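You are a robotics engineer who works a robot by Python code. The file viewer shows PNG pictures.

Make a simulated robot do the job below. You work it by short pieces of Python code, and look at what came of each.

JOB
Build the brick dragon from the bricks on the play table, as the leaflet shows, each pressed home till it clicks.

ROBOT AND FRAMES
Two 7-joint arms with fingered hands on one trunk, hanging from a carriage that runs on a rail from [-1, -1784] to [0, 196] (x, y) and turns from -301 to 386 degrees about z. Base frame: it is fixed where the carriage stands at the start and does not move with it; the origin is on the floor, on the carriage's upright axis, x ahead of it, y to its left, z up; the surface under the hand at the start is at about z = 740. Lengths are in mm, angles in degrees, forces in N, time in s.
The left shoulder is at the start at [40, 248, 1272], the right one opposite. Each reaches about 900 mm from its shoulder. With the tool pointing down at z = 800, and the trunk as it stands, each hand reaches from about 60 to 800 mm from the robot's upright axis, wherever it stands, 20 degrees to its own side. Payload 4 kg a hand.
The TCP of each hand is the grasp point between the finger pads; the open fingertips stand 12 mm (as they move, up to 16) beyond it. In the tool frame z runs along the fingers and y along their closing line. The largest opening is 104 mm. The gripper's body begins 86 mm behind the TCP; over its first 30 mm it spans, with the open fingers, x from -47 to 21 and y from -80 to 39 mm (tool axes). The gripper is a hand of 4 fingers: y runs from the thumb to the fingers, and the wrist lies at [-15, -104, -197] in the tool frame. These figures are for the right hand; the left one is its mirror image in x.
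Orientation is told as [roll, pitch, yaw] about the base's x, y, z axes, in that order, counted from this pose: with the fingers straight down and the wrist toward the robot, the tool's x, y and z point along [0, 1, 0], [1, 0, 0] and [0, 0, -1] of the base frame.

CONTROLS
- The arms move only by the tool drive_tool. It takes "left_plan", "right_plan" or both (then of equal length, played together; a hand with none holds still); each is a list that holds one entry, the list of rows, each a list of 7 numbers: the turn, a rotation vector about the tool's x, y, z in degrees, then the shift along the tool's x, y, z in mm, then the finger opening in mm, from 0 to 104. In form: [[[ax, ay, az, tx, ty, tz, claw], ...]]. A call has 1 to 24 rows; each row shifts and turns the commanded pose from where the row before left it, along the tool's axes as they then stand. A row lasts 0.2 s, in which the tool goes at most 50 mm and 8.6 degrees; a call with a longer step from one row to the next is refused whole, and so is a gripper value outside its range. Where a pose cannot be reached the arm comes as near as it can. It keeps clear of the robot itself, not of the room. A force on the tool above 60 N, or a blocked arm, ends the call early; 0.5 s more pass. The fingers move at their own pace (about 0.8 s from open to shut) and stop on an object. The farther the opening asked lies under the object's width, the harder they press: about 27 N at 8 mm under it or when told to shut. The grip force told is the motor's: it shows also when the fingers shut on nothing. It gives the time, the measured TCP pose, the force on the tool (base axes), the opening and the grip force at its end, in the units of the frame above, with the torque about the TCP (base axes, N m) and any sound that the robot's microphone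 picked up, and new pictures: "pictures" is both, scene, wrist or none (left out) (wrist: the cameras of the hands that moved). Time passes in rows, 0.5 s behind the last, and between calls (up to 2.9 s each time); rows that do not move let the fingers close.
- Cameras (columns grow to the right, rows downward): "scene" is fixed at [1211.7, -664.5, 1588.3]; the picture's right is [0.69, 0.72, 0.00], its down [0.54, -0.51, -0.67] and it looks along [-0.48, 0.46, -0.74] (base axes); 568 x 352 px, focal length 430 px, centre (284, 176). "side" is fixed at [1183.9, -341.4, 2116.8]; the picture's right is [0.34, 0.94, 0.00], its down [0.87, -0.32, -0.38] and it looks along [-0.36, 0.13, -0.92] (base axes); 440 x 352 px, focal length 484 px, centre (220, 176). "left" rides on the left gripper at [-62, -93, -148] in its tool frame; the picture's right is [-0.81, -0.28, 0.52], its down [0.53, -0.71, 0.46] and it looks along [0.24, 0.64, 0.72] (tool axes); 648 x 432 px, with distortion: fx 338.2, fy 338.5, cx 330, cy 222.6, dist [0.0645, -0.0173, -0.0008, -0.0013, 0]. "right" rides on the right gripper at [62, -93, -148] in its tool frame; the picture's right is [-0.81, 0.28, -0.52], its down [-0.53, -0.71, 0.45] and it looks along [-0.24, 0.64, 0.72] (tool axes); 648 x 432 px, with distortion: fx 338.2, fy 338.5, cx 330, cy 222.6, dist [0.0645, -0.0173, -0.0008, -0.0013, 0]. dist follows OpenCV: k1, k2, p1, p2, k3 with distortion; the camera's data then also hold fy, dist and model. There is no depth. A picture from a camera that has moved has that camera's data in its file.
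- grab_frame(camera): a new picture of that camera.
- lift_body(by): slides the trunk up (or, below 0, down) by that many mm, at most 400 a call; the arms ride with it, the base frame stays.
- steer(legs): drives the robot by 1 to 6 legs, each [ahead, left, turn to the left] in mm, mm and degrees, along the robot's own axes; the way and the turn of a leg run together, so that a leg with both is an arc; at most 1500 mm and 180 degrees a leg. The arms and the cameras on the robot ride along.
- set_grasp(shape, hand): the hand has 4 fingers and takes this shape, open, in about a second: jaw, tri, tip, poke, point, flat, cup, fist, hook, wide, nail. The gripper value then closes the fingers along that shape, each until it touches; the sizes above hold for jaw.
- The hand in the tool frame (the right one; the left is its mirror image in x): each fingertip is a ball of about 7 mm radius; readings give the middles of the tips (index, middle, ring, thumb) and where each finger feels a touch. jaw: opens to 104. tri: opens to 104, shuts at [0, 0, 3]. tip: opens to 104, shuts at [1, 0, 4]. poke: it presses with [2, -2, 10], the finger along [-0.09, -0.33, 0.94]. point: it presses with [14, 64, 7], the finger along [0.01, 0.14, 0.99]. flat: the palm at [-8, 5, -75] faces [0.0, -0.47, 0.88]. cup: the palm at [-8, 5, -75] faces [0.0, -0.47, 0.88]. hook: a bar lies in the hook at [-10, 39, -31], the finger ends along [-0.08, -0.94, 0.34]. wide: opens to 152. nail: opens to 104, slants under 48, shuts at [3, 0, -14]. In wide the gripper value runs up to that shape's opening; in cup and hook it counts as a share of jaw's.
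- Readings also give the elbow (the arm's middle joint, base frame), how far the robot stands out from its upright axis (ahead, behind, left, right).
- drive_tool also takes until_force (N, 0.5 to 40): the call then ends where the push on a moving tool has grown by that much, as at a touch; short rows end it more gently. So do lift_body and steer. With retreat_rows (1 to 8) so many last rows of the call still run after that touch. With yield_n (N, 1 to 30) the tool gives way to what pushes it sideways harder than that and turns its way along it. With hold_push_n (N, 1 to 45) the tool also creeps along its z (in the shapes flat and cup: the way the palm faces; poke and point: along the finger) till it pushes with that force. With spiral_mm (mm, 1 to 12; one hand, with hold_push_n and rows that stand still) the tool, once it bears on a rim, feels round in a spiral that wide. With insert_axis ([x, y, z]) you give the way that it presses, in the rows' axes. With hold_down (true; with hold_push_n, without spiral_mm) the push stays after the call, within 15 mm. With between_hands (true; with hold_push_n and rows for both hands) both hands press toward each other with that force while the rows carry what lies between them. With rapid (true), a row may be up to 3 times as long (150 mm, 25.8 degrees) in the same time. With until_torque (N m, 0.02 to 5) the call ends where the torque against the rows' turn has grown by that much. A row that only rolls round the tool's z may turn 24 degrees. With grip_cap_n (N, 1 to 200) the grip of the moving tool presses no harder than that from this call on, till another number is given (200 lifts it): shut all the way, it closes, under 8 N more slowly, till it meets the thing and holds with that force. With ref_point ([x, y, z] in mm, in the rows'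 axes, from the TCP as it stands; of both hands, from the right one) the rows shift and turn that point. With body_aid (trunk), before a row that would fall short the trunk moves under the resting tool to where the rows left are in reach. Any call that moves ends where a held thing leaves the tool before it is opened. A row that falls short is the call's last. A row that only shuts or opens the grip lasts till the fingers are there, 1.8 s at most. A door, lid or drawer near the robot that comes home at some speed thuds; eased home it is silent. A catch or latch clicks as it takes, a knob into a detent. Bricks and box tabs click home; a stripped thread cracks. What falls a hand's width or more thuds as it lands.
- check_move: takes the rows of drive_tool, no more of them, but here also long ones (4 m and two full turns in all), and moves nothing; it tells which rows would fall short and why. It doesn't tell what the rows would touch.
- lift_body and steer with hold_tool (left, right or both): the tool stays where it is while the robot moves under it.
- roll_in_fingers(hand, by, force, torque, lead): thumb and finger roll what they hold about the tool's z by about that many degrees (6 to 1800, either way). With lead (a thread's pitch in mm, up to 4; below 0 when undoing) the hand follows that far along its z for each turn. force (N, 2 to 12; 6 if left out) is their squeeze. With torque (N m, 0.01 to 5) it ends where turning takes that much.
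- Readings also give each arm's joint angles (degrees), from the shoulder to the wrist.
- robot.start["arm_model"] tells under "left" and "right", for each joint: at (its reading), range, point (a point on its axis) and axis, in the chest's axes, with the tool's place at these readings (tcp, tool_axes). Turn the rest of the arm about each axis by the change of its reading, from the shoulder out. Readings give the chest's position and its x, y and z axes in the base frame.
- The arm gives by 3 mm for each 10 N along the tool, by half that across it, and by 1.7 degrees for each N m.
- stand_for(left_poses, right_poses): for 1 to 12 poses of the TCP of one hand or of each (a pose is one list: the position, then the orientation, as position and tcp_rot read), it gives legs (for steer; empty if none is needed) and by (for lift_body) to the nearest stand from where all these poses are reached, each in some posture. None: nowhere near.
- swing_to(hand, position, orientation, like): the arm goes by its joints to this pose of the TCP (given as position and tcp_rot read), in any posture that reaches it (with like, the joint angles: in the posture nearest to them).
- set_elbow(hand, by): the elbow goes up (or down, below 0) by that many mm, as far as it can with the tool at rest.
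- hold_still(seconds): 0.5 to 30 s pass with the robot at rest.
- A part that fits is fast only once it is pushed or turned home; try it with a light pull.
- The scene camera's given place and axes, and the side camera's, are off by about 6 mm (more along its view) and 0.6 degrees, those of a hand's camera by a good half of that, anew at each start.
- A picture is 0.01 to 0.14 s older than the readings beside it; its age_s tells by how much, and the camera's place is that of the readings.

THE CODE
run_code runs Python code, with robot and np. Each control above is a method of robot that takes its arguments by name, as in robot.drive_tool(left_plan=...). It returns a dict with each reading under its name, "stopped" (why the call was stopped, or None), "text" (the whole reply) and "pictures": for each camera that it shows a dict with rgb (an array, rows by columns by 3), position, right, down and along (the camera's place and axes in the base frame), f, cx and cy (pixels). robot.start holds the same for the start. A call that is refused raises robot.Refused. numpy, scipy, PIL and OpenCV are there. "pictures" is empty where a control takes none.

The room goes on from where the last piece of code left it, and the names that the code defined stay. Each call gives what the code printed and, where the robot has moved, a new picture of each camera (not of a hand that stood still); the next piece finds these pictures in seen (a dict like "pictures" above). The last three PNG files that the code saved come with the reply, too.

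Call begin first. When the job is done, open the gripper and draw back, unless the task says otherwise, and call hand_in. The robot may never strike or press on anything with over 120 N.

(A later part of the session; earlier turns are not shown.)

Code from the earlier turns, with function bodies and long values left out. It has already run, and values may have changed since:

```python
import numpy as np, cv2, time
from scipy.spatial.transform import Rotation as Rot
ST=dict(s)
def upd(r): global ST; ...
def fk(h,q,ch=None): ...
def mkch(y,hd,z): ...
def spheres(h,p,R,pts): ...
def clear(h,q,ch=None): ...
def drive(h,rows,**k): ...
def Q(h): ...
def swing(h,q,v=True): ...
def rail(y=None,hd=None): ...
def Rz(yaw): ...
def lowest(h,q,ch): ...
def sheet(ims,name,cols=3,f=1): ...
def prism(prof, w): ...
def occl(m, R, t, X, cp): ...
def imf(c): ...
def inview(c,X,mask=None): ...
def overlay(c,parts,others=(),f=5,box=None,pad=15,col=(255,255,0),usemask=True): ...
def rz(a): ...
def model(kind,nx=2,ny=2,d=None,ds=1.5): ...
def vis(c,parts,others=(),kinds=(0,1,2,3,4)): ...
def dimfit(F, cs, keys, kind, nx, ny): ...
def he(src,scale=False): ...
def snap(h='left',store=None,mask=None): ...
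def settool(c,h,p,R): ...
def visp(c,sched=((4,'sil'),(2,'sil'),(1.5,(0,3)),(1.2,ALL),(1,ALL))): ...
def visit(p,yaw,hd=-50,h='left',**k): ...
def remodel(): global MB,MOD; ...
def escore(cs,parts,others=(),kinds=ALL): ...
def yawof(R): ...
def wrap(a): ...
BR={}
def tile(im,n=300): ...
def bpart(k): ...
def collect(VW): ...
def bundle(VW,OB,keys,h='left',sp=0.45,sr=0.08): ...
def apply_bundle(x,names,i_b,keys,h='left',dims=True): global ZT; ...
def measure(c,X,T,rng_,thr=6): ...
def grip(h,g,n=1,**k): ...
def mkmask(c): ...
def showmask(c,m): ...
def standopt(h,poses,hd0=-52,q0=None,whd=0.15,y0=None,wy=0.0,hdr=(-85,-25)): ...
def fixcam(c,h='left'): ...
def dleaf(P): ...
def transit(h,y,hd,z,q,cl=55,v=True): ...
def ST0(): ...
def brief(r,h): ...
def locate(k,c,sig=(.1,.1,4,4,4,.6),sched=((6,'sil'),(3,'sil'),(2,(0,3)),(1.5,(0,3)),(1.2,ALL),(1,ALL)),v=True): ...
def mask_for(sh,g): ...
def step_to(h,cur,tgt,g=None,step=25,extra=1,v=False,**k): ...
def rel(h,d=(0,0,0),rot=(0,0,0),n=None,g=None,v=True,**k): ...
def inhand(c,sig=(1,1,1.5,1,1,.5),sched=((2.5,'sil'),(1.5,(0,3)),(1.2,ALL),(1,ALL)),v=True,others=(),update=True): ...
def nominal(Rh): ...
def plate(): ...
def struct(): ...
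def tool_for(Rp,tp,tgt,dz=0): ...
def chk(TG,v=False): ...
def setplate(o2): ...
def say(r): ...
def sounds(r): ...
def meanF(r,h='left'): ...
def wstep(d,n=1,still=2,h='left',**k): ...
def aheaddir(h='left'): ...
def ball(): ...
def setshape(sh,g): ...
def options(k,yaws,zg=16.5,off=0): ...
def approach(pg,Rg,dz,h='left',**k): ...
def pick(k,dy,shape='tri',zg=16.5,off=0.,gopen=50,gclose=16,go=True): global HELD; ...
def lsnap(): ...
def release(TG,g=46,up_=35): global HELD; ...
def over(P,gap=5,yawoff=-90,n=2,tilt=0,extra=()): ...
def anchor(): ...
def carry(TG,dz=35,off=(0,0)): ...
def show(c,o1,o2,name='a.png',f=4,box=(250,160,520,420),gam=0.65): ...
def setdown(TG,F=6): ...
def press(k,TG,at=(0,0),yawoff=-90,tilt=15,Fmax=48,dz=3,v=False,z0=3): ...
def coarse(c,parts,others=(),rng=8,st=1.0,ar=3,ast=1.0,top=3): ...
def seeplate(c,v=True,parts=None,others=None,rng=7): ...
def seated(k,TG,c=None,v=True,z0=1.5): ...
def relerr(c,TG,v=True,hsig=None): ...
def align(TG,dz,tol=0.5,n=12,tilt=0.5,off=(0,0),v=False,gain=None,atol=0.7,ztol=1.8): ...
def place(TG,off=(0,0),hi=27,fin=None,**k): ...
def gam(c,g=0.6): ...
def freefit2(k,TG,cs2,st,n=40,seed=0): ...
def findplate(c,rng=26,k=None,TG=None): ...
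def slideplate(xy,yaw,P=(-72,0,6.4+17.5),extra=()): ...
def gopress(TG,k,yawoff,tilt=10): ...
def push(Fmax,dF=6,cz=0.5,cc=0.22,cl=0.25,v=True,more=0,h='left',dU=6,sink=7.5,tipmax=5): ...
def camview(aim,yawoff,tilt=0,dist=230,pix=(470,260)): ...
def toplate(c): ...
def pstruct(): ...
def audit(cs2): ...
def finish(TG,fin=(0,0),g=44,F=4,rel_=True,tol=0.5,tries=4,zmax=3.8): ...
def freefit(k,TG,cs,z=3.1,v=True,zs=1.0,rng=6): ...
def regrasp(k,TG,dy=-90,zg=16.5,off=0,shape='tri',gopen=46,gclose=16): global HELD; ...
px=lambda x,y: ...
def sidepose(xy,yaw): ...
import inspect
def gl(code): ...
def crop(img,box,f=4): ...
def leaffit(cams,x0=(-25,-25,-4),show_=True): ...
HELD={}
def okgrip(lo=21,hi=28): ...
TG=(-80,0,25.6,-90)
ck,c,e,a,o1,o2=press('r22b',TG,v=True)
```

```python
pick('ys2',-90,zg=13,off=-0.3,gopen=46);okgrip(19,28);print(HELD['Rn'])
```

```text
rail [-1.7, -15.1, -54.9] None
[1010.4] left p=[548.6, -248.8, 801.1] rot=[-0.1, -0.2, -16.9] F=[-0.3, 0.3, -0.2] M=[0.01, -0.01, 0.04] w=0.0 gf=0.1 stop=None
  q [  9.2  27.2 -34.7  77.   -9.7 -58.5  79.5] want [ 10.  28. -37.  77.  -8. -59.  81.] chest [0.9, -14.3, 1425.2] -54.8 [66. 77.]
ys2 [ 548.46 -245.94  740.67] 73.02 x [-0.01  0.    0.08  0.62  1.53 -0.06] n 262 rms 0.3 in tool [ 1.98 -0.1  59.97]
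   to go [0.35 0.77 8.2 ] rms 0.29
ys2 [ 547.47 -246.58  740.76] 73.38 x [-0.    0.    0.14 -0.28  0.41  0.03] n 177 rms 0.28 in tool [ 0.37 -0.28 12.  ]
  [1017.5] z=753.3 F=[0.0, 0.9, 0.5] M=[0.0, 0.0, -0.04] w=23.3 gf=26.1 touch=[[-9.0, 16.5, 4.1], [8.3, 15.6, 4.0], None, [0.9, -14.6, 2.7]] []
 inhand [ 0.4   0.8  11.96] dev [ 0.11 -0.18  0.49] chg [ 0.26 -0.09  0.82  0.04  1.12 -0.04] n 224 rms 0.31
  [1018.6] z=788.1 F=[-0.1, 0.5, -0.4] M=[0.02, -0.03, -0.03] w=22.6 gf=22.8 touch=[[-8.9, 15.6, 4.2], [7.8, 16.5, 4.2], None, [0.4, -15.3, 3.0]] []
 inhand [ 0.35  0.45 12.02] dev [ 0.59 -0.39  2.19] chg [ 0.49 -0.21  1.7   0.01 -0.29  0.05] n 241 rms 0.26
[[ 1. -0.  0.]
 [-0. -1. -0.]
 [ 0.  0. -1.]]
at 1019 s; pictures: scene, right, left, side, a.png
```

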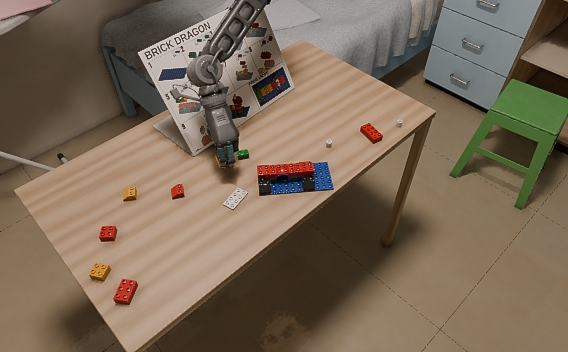

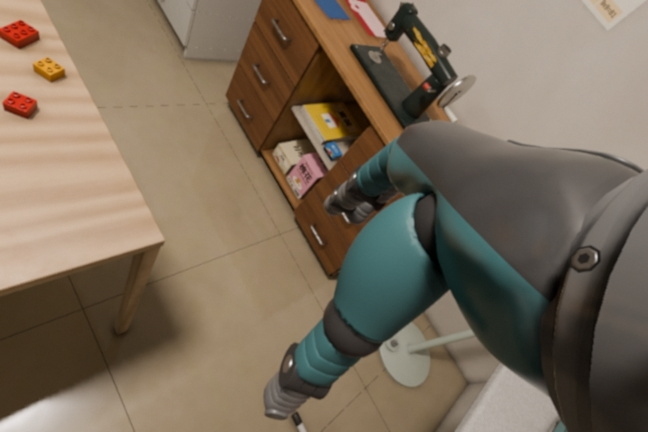

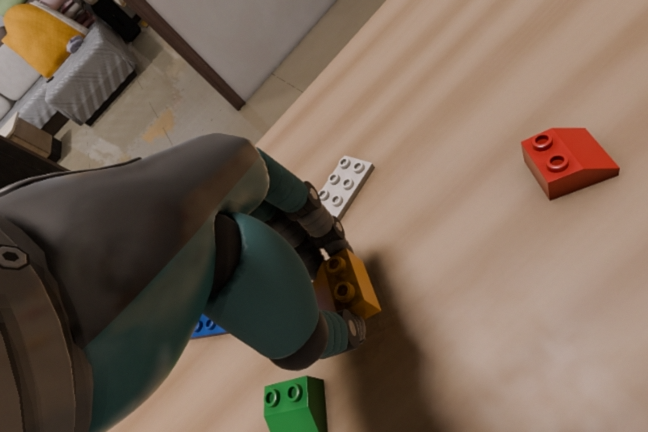

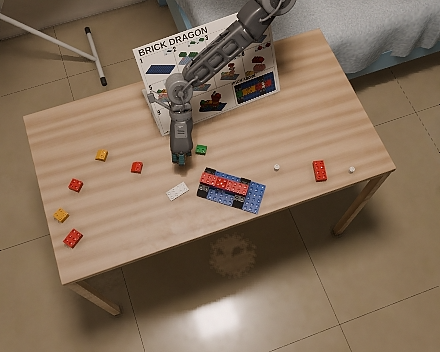

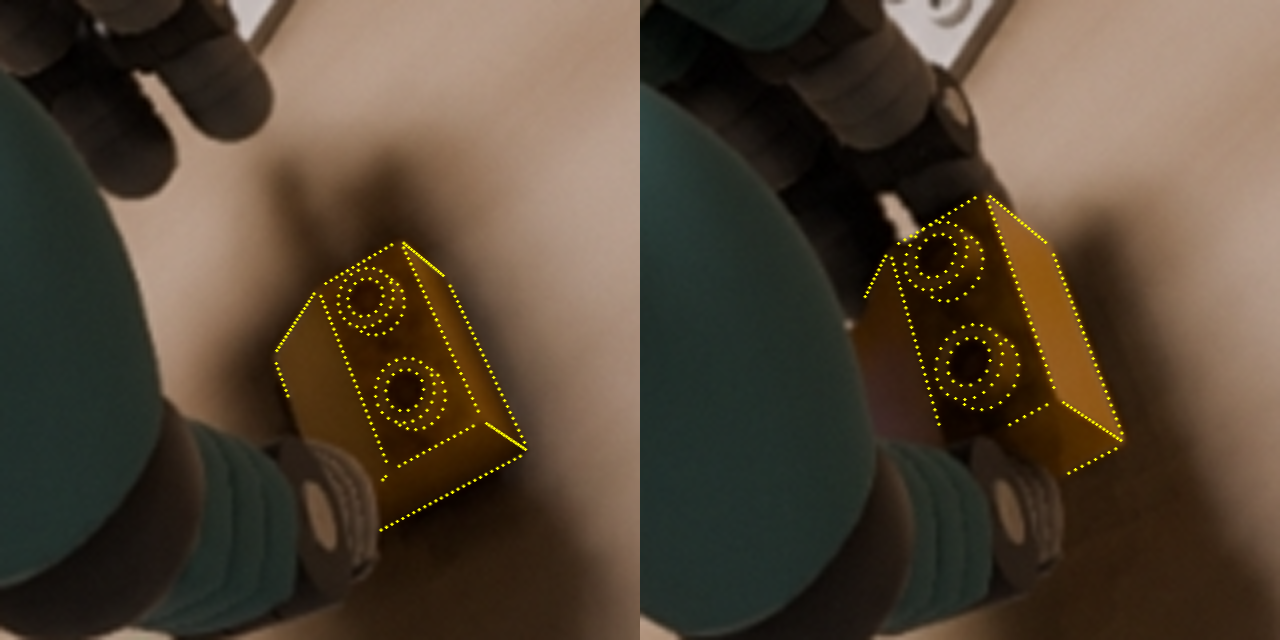

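```python
HELD['sig']=(.5,.5,2,1.2,1,.15)
TG=(-16,0,44.8,0)
place(TG)
```

```text
rail [1.4, 159.1, -54.6] None
[1027.4] left p=[687.2, -146.0, 837.2] rot=[0.6, -0.8, -35.5] F=[0.0, 0.0, -0.3] M=[-0.02, -0.01, 0.0] w=23.1 gf=23.8 stop=None
  q [ 26.1  31.1 -22.1  74.8  15.7 -59.3  34.8] want [ 26.  32. -23.  75.  16. -59.  35.] chest [-0.4, 158.2, 1291.5] -54.8 [125. 112.]
 plate [ 696.24 -134.55  740.5 ] 52.25 n 2271 rms 0.41
 inhand [ 0.36  0.16 12.03] dev [ 0.45 -0.24  0.62] chg [-0.15  0.15 -1.57 -0.03 -0.3   0.02] n 239 rms 0.3
  err [ 1.22  0.21 39.69] ang [-0.27 -0.27  1.58] rms 0.3 0.41
  err [-0.46  0.28  4.46] ang [-0.22 -0.48  0.41] rms 0.33 0.42
  err [0.47 1.43 7.56] ang [-0.17 -0.42  0.4 ] rms 0.3 0.42
  err [-0.53  0.06  8.38] ang [-0.18 -0.42  0.42] rms 0.29 0.43
  err [-0.59  0.07  8.44] ang [-0.19 -0.36  0.38] rms 0.29 0.42
  err [0.14 0.06 6.68] ang [-0.19 -0.4   0.38] rms 0.3 0.41
  down: True []
  now [ 0.2  -0.11  2.64] ang [-0.21 -0.36  0.28] inhand [ 0.36  0.05 12.03] plate [ 696.37 -135.57  741.14] 52.51 F [-1.4, -0.5, -0.2] rms 0.35 0.42
  open 42.7 []
  seated ys2 [ 0.01 -0.    3.04] ang [-0.39 -0.23  0.04] n 242 rms 0.34 0.43 plate [ 697.17 -134.86  740.84] 52.47
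at 1035 s; pictures: scene, right, left, side, b.png
```

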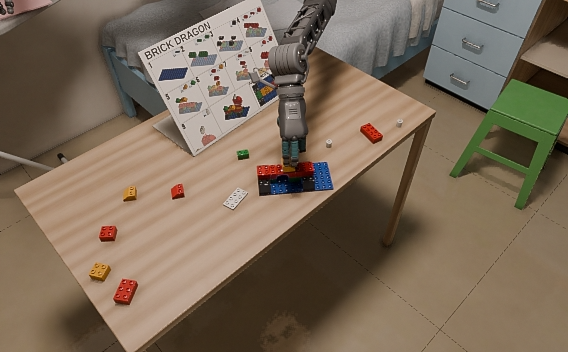

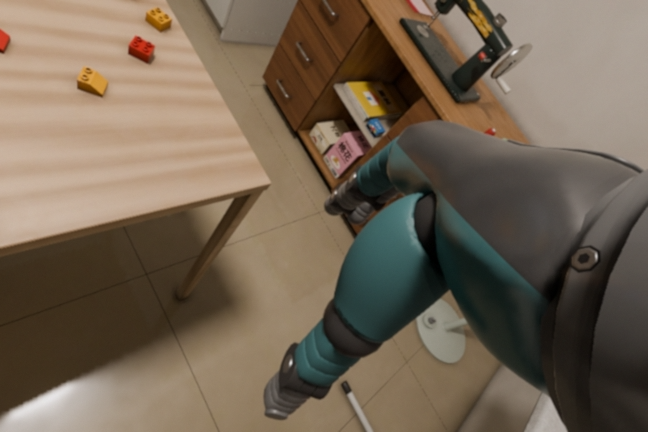

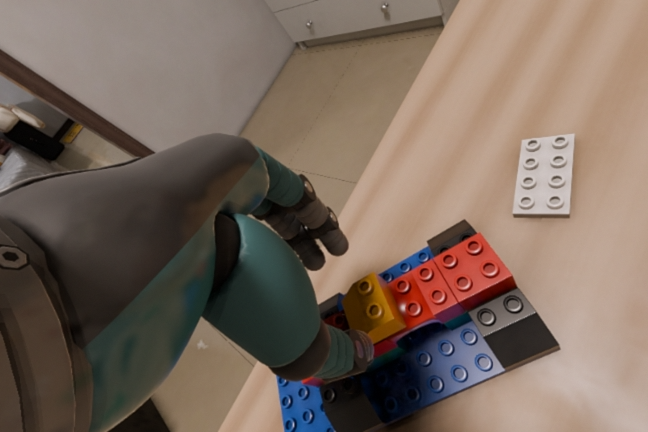

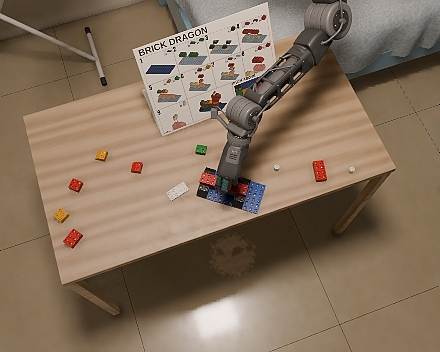

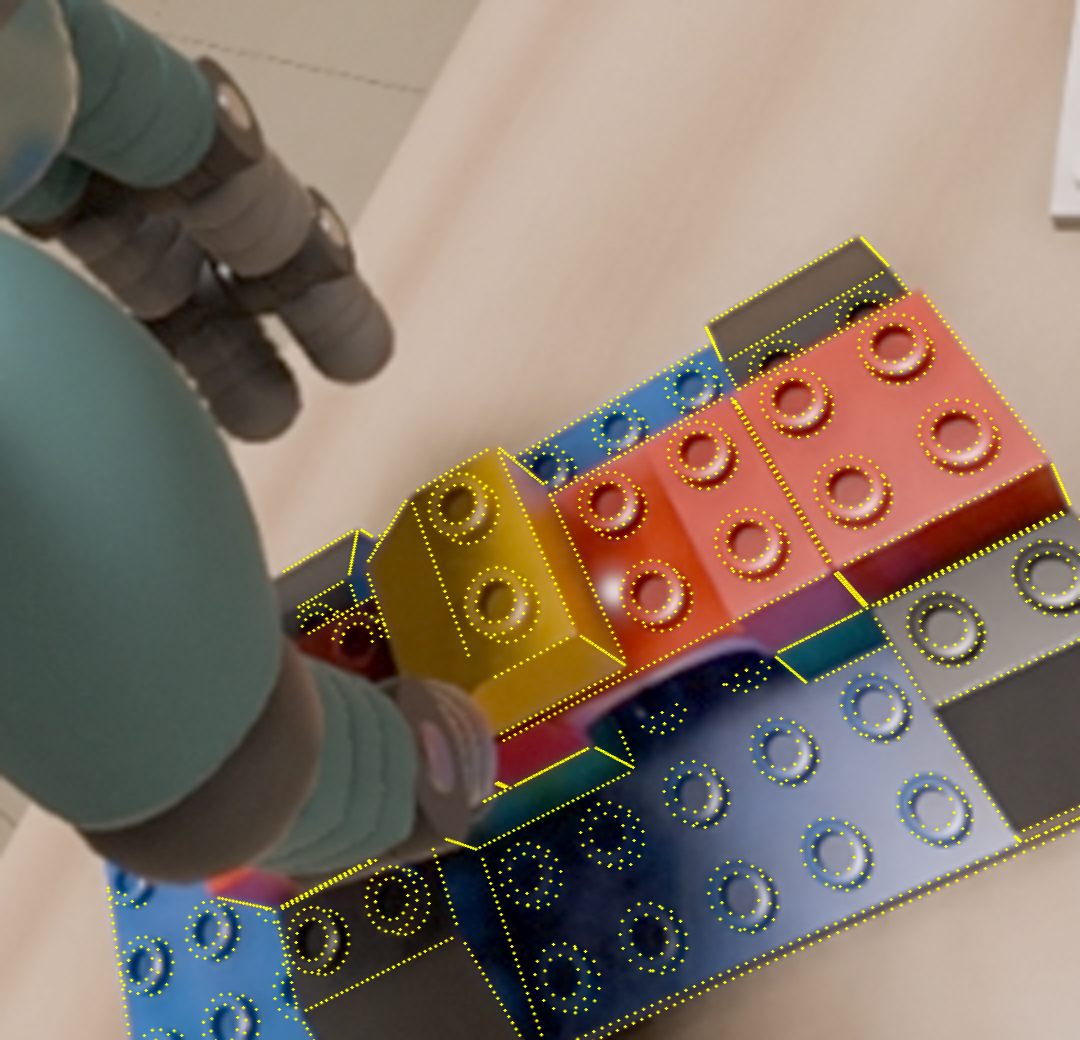

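```python
def place(TG,off=(0,0),hi=27,fin=None,**k):
    off=np.array(off,float);fin=off*0.12 if fin is None else fin
    carry(TG,hi+13,off=off)
    c,e,a,o1,o2=align(TG,hi,tol=1,off=off,n=4)
    r=upd(robot.lift_body(by=-float(e[2]-8),until_force=3));assert not r['stopped']
    finish(TG,fin,**k)
ck,c,e,a,o1,o2=press('ys2',TG,at=(-6,0),v=True);print(ck);show(c,o1,o2,'b.png')
```

```text
ball [-0.54 -0.51 12.83] rms 0.41 clear [121.  96.]
   F [0.15 0.28 1.76] moved [ 0.2 -0.2 -0.3] tip [-1.4, 0.0, 3.3] [] 
   F [-0.7  -0.71  4.32] moved [-0.2 -0.6 -0.1] tip [-1.4, 0.0, 3.3] [] 
   F [-1.41 -0.69  8.07] moved [-0.2 -0.4 -0.6] tip [-2.0, 1.9, 3.6] [] 
   F [ 1.49  0.8  11.31] moved [-1.7  0.4 -2.1] tip [-2.6, -0.5, 2.2] [] 
   F [-0.24  0.61 15.44] moved [-2.2  0.8 -2.3] tip [-2.6, -0.5, 2.2] [] 
   F [-0.73  0.3  20.49] moved [-1.1  0.1 -1.4] tip [-2.4, 1.0, 3.0] [] 
   F [-0.19  1.1  24.43] moved [-2.5  1.1 -1.8] tip [-2.4, 1.0, 3.0] [] 
   F [-2.16  2.94 28.48] moved [-2.8  0.6 -2.9] tip [-2.7, 2.9, 3.8] [] 
   F [-1.55  3.22 32.49] moved [-2.3  3.  -3.6] tip [-1.6, 4.3, 4.4] ['heard: click'] 
   F [-0.24  2.93 28.38] moved [-2.5  3.  -3.6] tip [-1.8, 2.4, 3.7] [] 
   F [ 1.16 -0.53 24.06] moved [ 0.1  1.7 -2.9] tip [-1.4, 1.3, 3.1] [] 
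   F [ 2.41 -0.37 17.66] moved [-0.2  1.3 -3.6] tip [-1.6, 0.1, 3.0] [] 
   F [ 0.43 -0.32 15.54] moved [ 0.5  1.1 -2.7] tip [-1.6, 0.1, 3.0] [] 
   F [ 0.38 -1.74 10.96] moved [ 0.5  1.2 -2.7] tip [-1.6, 0.1, 3.0] [] 
   F [ 1.37 -1.1   6.28] moved [ 0.3  1.3 -2.6] tip [-1.0, 0.3, 2.8] [] 
   F [ 1.36 -0.35  3.03] moved [ 0.8  0.9 -2.5] tip [-1.7, -1.1, 2.2] [] 
   F [ 0.59 -0.33 -0.18] moved [ 0.5  2.9 -2.4] tip [-3.9, -1.9, 2.8] [] 
  push: peak [-1.55  3.22 32.49] moved [-2.3  3.  -3.6] end [ 0.5  2.9 -2.4] heard ['heard: click'] 
  seated ys2 [0.02 0.   0.08] ang [0.05 0.11 0.05] n 322 rms 0.27 0.44 plate [ 696.95 -134.9   741.18] 52.53
True
at 1057 s; pictures: scene, right, left, side, b.png
```

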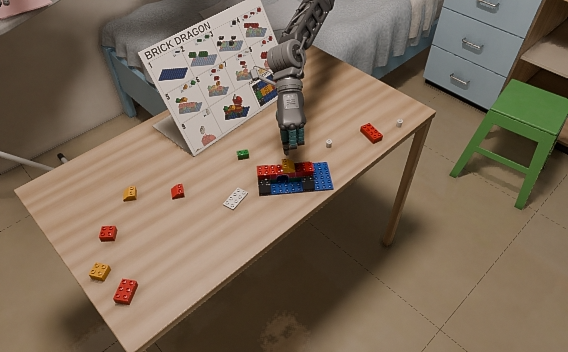

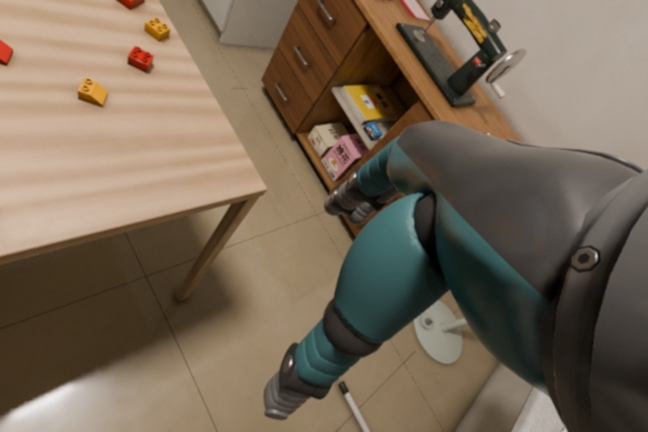

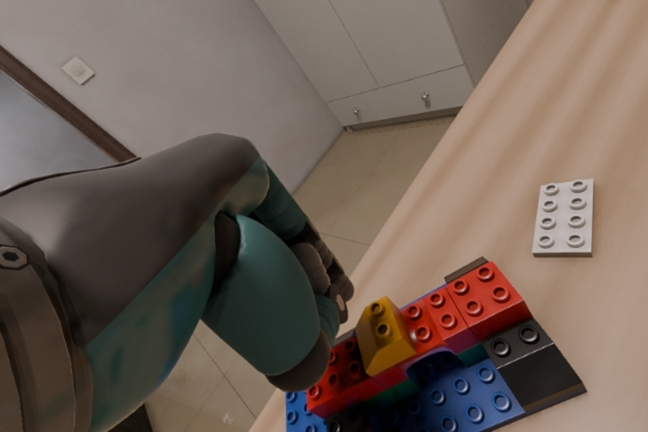

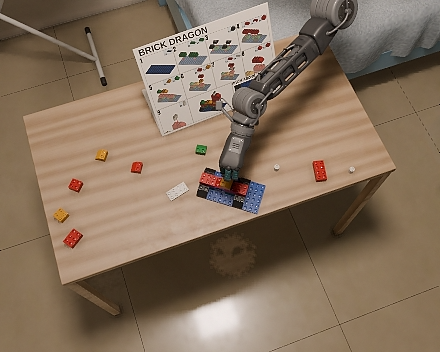

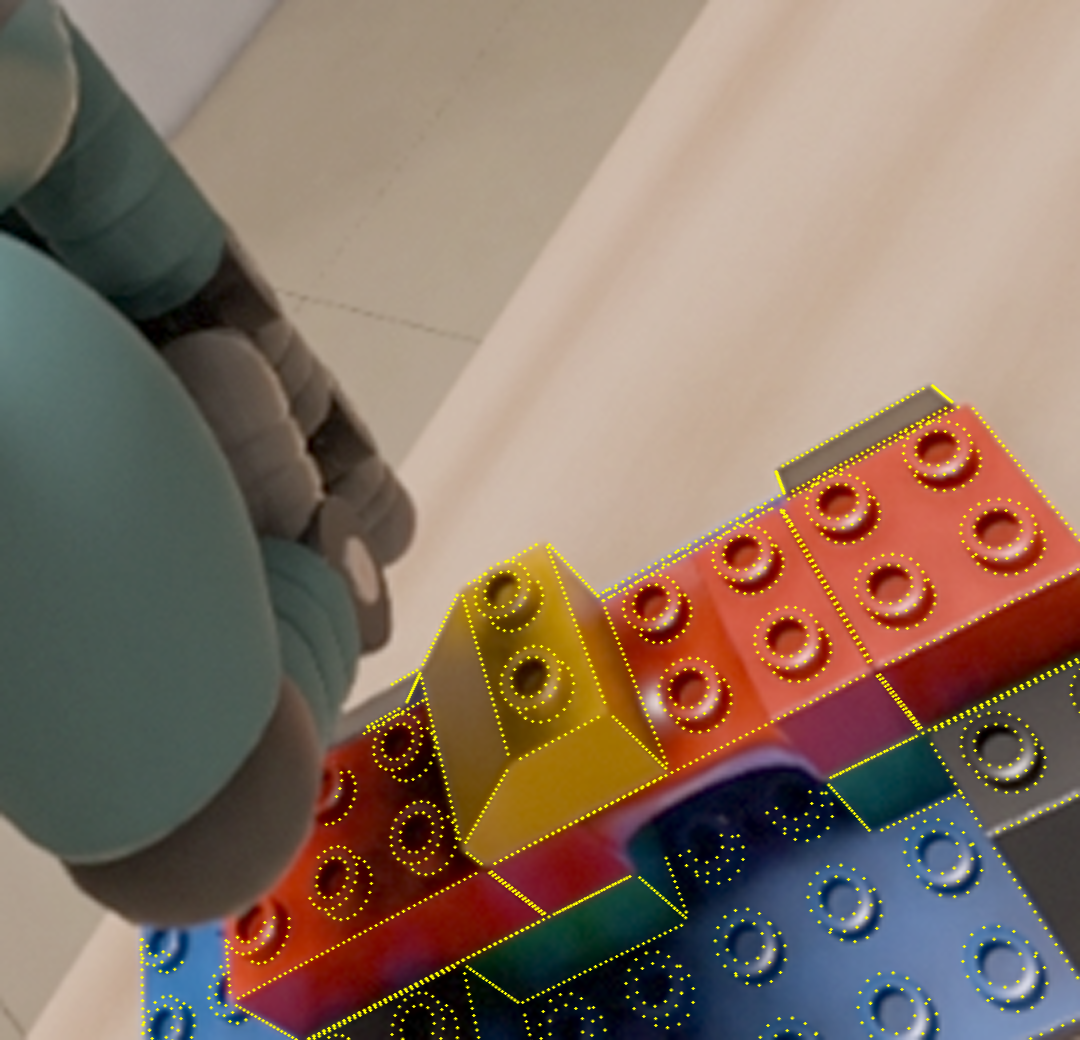

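```python
_drive0=drive
GUARD={'on':True,'min':22}
def drive(h,rows,**k):
    r=_drive0(h,rows,**k)
    if GUARD['on']:
        cl_=clear(h,Q(h))[0]
        if cl_<40:print('  !! leaflet clearance',round(cl_))
        assert cl_>GUARD['min'],'too near the leaflet'
    return r
pick('ys1',90,zg=13,off=-0.3,gopen=46);okgrip(19,28);print(HELD['Rn'],Q('left'),clear('left',Q('left')))
```

```text
rail [-0.5, -496.5, -63.6] None
[1069.6] left p=[448.0, -477.4, 797.5] rot=[0.1, -0.3, -33.5] F=[-0.1, 0.4, -0.5] M=[0.03, 0.04, 0.0] w=0.2 gf=0.0 stop=None
  q [-26.8  45.4 -40.8  80.3 -46.6 -37.8 126.7] want [-25.  47. -44.  80. -45. -39. 128.] chest [-0.7, -499.0, 1536.6] -63.6 [68. 74.]
ys1 [ 449.48 -476.27  740.37] -123.47 x [ 0.01 -0.   -0.16  0.52  0.52 -0.37] n 216 rms 0.28 in tool [ 0.95 -0.17 57.92]
   to go [-1.51  1.24  7.44] rms 0.29
   to go [-0.36  0.18  7.18] rms 0.28
ys1 [ 449.41 -475.51  740.29] -123.42 x [ 0.01 -0.01 -0.04 -1.05  0.43 -0.44] n 168 rms 0.3 in tool [-0.28  0.04 13.33]
  [1077.1] z=753.4 F=[1.2, -0.3, -0.2] M=[0.02, 0.01, -0.02] w=21.3 gf=21.9 touch=[[-8.4, 15.7, 3.7], [9.1, 14.9, 4.0], None, [-0.4, -17.2, 2.6]] []
 inhand [-0.07  0.19 13.43] dev [-0.13  0.34 -1.16] chg [ 0.16  0.42 -0.96  0.13  0.18  0.1 ] n 134 rms 0.33
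  [1078.2] z=788.8 F=[0.2, 0.6, -0.3] M=[0.01, 0.01, -0.01] w=22.7 gf=23.3 touch=[[-9.1, 15.6, 3.4], [7.7, 14.8, 3.9], None, [0.1, -17.2, 2.8]] []
 inhand [-0.21 -0.3  13.44] dev [0.   0.43 0.28] chg [ 0.13  0.09  1.44 -0.15 -0.46  0.01] n 140 rms 0.24
[[-1.  0.  0.]
 [ 0.  1. -0.]
 [-0. -0. -1.]] [-22.8  39.5 -41.   69.5 -52.5 -33.2 130.3] (np.float64(67.57910382803544), np.float64(62.767568649601))
at 1078 s; pictures: scene, right, left, side, a.png
```

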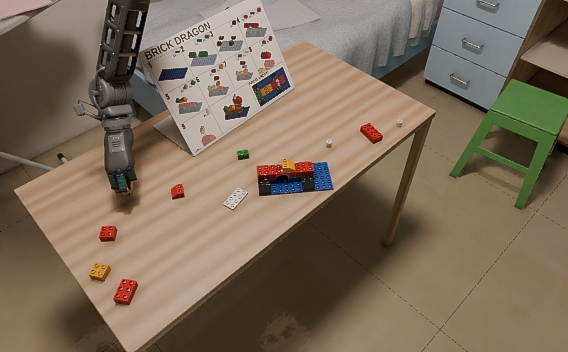

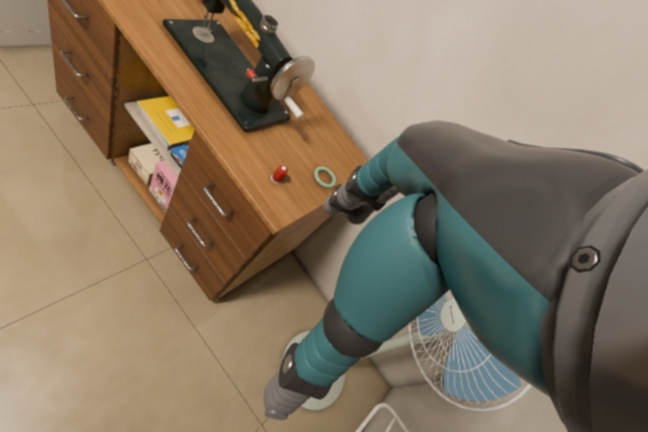

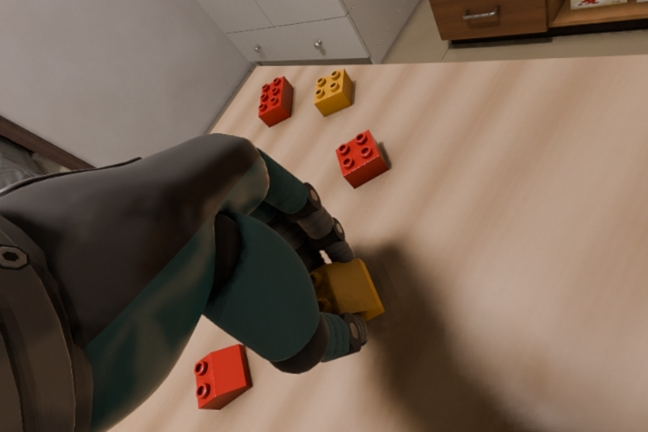

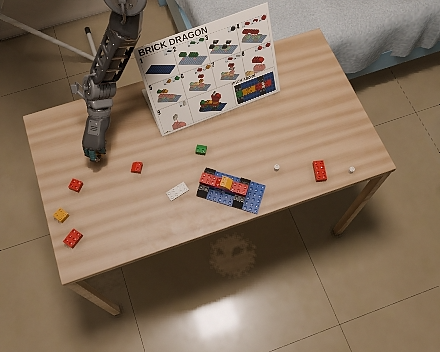

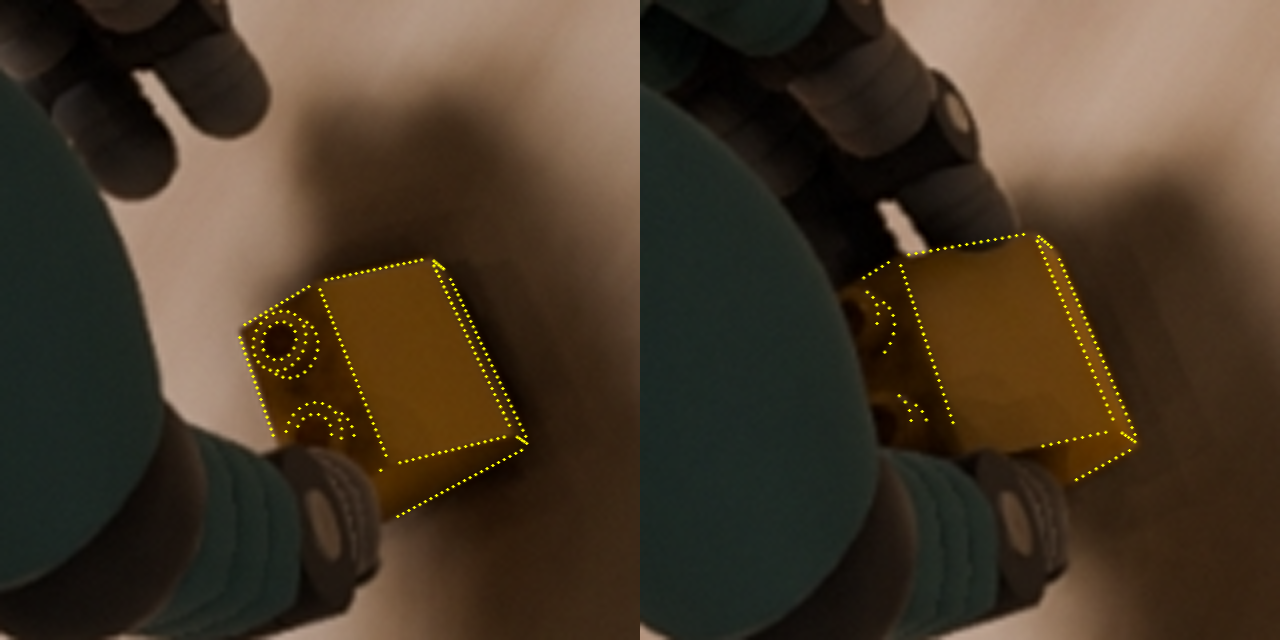

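```python
HELD['sig']=(.5,.5,2,1.2,1,.15)
TG=(-48,0,44.8,180)
place(TG,off=(-2.5,0))
```

```text
Traceback (most recent call last):
  File "code114", line 3, in place
    carry(TG,hi+13,off=off)
    ~~~~~^^^^^^^^^^^^^^^^^^
  File "code52", line 12, in carry
    anchor();pt,Rt=tool_for(*plate(),(TG[0]+off[0],TG[1]+off[1],*TG[2:]));approach(pt,Rt,dz)
                                                                          ~~~~~~~~^^^^^^^^^^
  File "code45", line 26, in approach
    transit(h,y,hd,z,qs[1])
    ~~~~~~~^^^^^^^^^^^^^^^^
  File "code31", line 25, in transit
    assert best,'no transit'
           ^^^^
AssertionError: no transit
at 1078 s; pictures: none, as the robot has not moved
```

```python
pt,Rt=tool_for(*plate(),(TG[0]-2.5,TG[1],*TG[2:]))
y,hd,z,qs,cc=standopt('left',[(pt,Rt),(pt+[0,0,40],Rt)],hd0=-52);print(y,hd,z,qs[1])
_,y0,h0=ST['robot x, y, heading'];qa=Q('left');T_=np.linspace(0,1,12)
for zz in(1580,1635):
    print('swing first',[np.round(lowest('left',qa+(qs[1]-qa)*t_,mkch(y0,h0,zz))).tolist() for t_ in T_[::2]])
    print(' then rail',[np.round(lowest('left',qs[1],mkch(y0+(y-y0)*t_,h0,zz))).tolist() for t_ in T_[::2]])
    print(' right',[np.round(lowest('right',Q('right'),mkch(y0+(y-y0)*t_,h0,zz))).tolist() for t_ in T_[::2]])
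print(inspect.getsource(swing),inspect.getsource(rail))
```

```text
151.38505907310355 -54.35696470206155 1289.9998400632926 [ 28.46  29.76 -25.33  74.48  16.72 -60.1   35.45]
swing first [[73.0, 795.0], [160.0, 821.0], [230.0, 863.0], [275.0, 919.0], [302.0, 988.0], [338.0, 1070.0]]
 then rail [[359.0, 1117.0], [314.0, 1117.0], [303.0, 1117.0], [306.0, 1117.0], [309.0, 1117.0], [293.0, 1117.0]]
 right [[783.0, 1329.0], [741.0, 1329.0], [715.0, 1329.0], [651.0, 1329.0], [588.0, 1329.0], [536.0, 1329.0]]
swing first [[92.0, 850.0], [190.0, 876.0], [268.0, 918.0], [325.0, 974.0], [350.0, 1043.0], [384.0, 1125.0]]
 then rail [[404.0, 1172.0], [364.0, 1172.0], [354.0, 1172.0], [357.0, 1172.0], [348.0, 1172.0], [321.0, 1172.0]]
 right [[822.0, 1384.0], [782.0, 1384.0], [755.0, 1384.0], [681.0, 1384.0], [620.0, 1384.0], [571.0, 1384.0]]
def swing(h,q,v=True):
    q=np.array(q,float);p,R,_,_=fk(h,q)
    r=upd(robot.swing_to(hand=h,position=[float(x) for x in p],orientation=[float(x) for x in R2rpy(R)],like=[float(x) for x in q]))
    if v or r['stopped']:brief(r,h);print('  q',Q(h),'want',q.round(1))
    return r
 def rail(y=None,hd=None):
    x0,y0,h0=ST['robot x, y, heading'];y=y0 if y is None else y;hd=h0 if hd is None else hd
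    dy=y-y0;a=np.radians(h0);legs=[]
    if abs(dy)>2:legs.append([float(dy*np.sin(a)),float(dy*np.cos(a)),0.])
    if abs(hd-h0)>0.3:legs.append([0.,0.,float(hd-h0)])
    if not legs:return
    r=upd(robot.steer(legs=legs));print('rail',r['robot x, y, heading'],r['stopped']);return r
at 1078 s; pictures: none, as the robot has not moved
```

```python
ZFREE=860
def lowest2(h,q,ch):
    p_,R_,pts,_=fk(h,q,ch);S=spheres(h,p_,R_,pts)
    dxy=np.linalg.norm(S[:,:2]-BR['base']['t'][:2],axis=1)-S[:,3]
    fl=np.interp(dxy,[130,230],[ZFREE,830])
    return (dleaf(S[:,:3])-S[:,3]).min(),(S[:,2]-S[:,3]-fl).min()
src=inspect.getsource(transit).replace('a,b=lowest(h,qq,ch)','a,b=lowest2(h,qq,ch)').replace('a,b=lowest(OTHER[h],qo,ch)','a,b=lowest2(OTHER[h],qo,ch)').replace('b<ZFREE','b<0')
TRANSIT_SRC=src
exec(src,globals())
place(TG,off=(-2.5,0))
```

```text
rail [-2.3, 145.2, -54.2] None
[1092.1] left p=[665.6, -174.6, 839.7] rot=[-0.3, 0.0, -36.9] F=[-0.2, 0.1, 0.2] M=[0.01, -0.01, -0.02] w=22.3 gf=21.2 stop=None
  q [ 27.4  29.5 -24.1  75.5  16.1 -60.5  35. ] want [ 28.  30. -25.  76.  17. -60.  36.] chest [1.3, 146.1, 1291.2] -54.1 [115. 115.]
 plate [ 695.84 -135.45  741.29] 52.59 n 2441 rms 0.46
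 inhand [-0.25 -0.3  13.46] dev [ 0.14  0.58 -0.08] chg [ 0.13  0.15 -0.36 -0.06  0.02  0.02] n 138 rms 0.32
  err [-1.72  0.12 40.37] ang [ 0.07 -0.21  0.51] rms 0.29 0.45
  err [-2.48 -0.06 26.19] ang [ 0.14 -0.22 -0.08] rms 0.31 0.45
  err [-2.02 -0.07  7.61] ang [-0.02 -0.33  0.85] rms 0.25 0.47
  err [-1.12  0.12  7.48] ang [ 0.   -0.4   0.06] rms 0.31 0.46
  err [-1.08  0.14  7.34] ang [-0.   -0.41  0.11] rms 0.3 0.47
  err [-0.13  0.03  7.42] ang [-0.04 -0.32 -0.03] rms 0.28 0.45
  down: True []
  now [ 0.6  -0.72  1.73] ang [ 0.02 -0.31  0.08] inhand [-0.24 -0.51 13.45] plate [ 696.5  -135.61  740.67] 52.22 F [0.3, -0.7, 1.3] rms 0.31 0.46
  open 44.3 []
  seated ys1 [ 0.02 -0.    2.99] ang [ 0.22  0.39 -0.05] n 207 rms 0.3 0.45 plate [ 696.84 -135.51  740.73] 52.14
at 1101 s; pictures: scene, right, left, side, b.png
```

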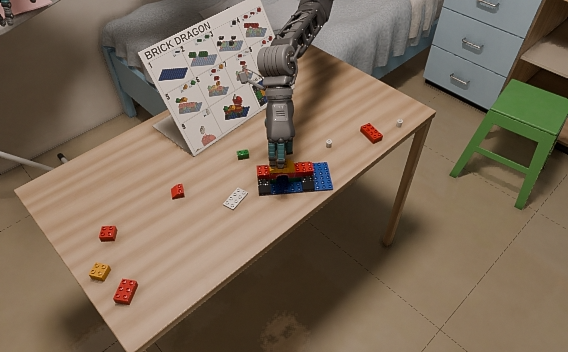

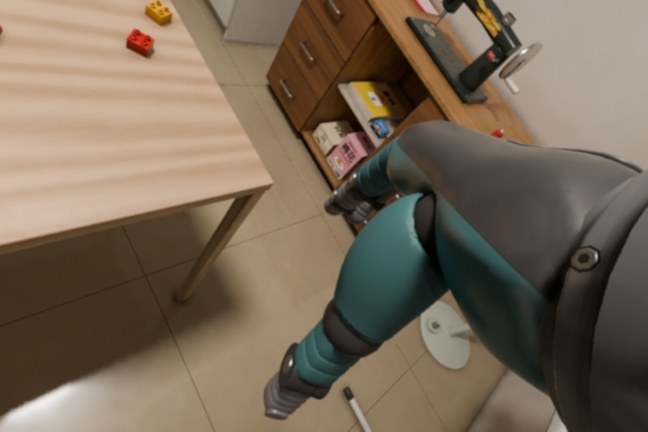

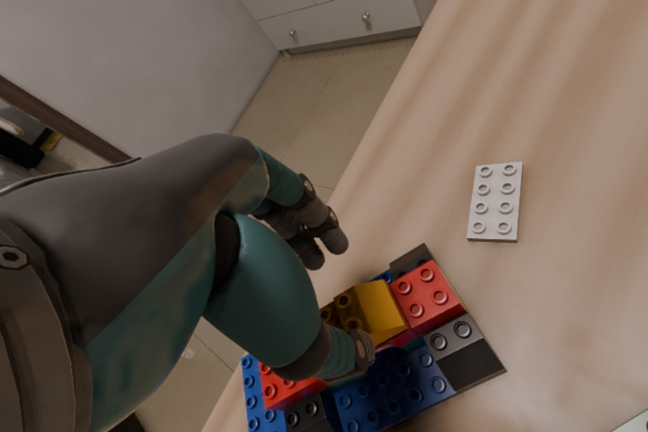

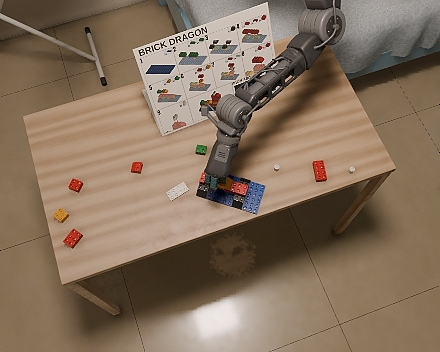

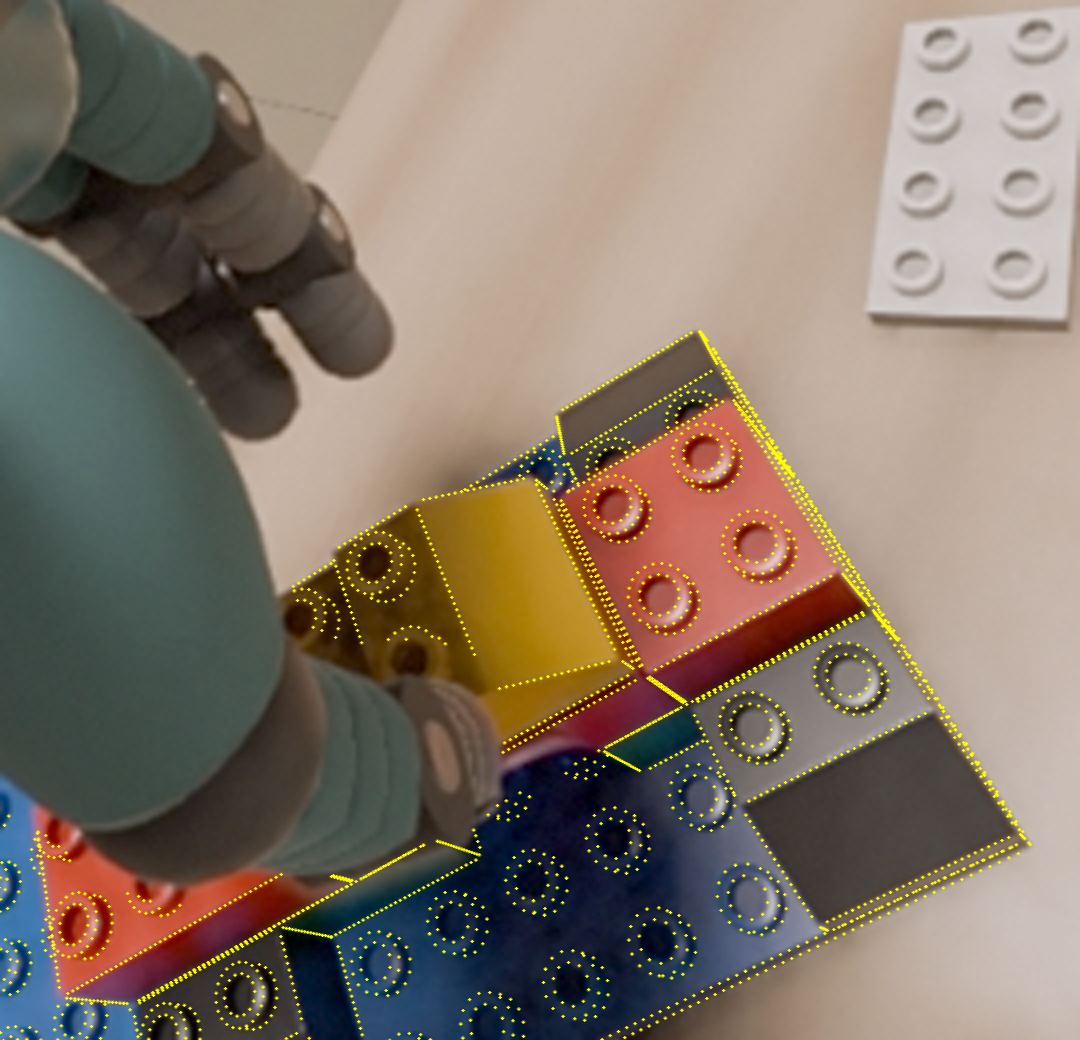

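```python
ck,c,e,a,o1,o2=press('ys1',TG,at=(-6,0),v=True);print(ck);show(c,o1,o2,'b.png')
```

```text
plate fit poor 0.47709789395582886
  ball [ 0.51  0.42 12.57] rms 0.48 clear [111.  95.]
   F [-0.63  0.73  1.11] moved [ 0.2  0.3 -0.8] tip [-1.9, 1.3, 3.7] [] 
   F [ 1.05 -0.83  2.07] moved [ 1.3  0.8 -1.8] tip [-1.8, 1.3, 2.9] [] 
   F [ 1.32 -0.52  4.95] moved [ 0.5 -1.7 -1.2] tip [-3.0, -2.1, 1.7] [] 
   F [ 0.68 -1.02  7.83] moved [-0.3 -1.4 -2.5] tip [-3.0, -3.5, 2.6] [] 
   F [-1.41 -0.4  12.37] moved [-0.7 -0.6 -4. ] tip [-3.5, -1.9, 2.8] [] 
   F [-2.02 -0.48 14.48] moved [ 0.  -0.9 -5.9] tip [-1.5, 0.0, 3.0] [] 
   F [-3.03  1.76 18.87] moved [-1.9 -1.3 -4.5] tip [-2.6, 1.2, 2.9] [] 
   F [-3.16  0.19 22.15] moved [-1.6 -0.3 -6.3] tip [-2.2, 1.9, 3.2] ['heard: click'] 
   F [ 1.75 -2.55 16.92] moved [-2.2 -2.4 -6.5] tip [-2.5, 0.5, 3.1] [] 
   F [ 2.69 -2.61 11.28] moved [-0.1 -1.  -5.2] tip [-3.6, -5.2, -0.3] [] 
   F [ 1.03 -1.73  7.54] moved [-0.4 -0.9 -5.3] tip [-4.4, -6.4, -0.2] [] 
   F [ 1.41 -0.76  3.38] moved [-0.4 -1.  -5.1] tip [-3.7, -8.8, -1.4] [] 
   F [ 0.46 -0.66  0.83] moved [-0.6 -0.6 -5.4] tip [-3.8, -9.2, -0.9] [] 
  push: peak [-3.16  0.19 22.15] moved [-1.6 -0.3 -6.3] end [-0.6 -0.6 -5.4] heard ['heard: click'] 
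  seated ys1 [-0.01 -0.01 -0.03] ang [0.36 0.33 0.01] n 303 rms 0.42 0.49 plate [ 691.68 -132.42  741.38] 51.92
True
at 1119 s; pictures: scene, right, left, side, b.png
```

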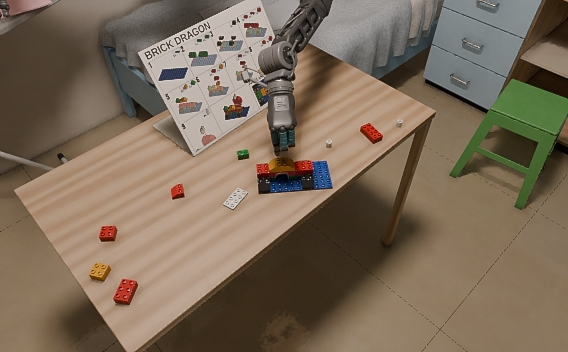

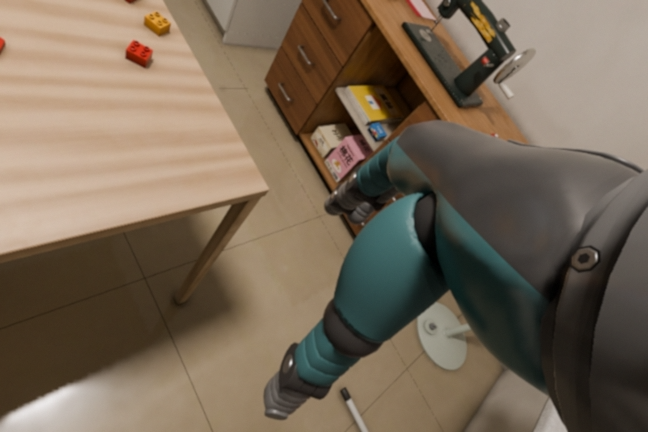

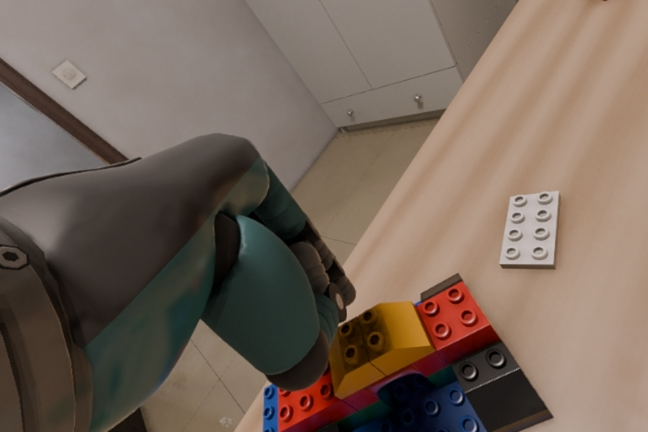

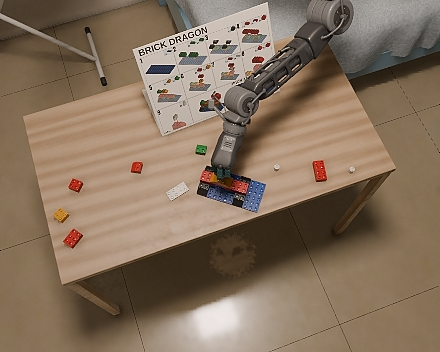

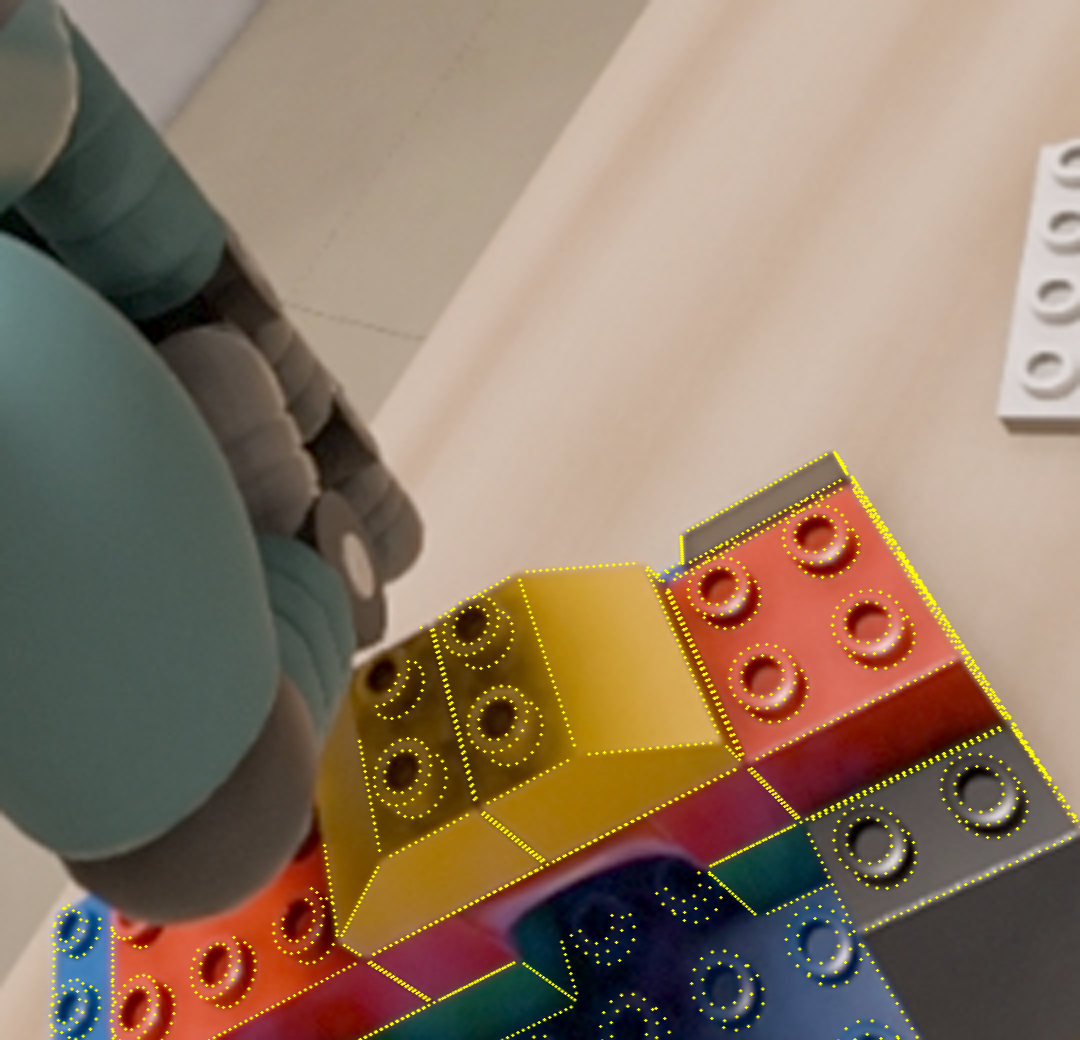

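```python
setplate(o2)
SRC={}
for f_,reps in((over,[('>0.47','>0.54')]),(seated,[('<0.45','<0.53')]),(finish,[("o2['rms']<0.48","o2['rms']<0.54")]),(findplate,[('<0.47','<0.53')])):
    s_=inspect.getsource(f_)
    for a_,b_ in reps:assert a_ in s_;s_=s_.replace(a_,b_)
    SRC[f_.__name__]=s_;exec(s_,globals())
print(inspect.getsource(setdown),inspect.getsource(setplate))
pick('gs',-90,zg=13,off=-0.3,gopen=46);okgrip(19,28);print(HELD['Rn'])
```

```text
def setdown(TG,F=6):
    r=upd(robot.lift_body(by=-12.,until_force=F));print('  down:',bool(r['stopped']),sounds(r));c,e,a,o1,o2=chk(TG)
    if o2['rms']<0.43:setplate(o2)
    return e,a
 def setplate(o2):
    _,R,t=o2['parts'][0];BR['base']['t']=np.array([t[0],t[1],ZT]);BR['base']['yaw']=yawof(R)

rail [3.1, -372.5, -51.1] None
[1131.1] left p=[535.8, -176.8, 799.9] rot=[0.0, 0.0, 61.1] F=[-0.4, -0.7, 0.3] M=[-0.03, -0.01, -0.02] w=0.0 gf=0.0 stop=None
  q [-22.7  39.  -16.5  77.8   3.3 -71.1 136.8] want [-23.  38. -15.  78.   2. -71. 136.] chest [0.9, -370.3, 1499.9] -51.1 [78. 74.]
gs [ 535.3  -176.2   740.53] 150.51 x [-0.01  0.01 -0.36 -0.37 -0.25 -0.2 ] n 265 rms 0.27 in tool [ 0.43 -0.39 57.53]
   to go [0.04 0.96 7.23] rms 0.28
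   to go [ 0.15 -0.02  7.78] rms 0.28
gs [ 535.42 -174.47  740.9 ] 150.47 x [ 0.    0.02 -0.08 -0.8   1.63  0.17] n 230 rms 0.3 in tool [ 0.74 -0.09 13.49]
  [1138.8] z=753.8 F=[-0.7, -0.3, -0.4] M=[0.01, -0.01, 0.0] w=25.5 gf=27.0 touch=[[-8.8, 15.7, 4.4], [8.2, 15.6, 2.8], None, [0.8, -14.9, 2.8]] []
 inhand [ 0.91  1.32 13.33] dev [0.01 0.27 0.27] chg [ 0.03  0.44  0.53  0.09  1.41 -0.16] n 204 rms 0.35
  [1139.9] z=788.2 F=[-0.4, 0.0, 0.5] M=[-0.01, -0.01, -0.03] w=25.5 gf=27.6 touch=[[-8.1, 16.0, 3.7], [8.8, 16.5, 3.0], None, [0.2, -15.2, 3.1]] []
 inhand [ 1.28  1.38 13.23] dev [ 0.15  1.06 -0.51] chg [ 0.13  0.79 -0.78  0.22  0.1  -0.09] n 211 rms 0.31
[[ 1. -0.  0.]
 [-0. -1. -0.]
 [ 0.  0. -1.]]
at 1140 s; pictures: scene, right, left, side, a.png
```

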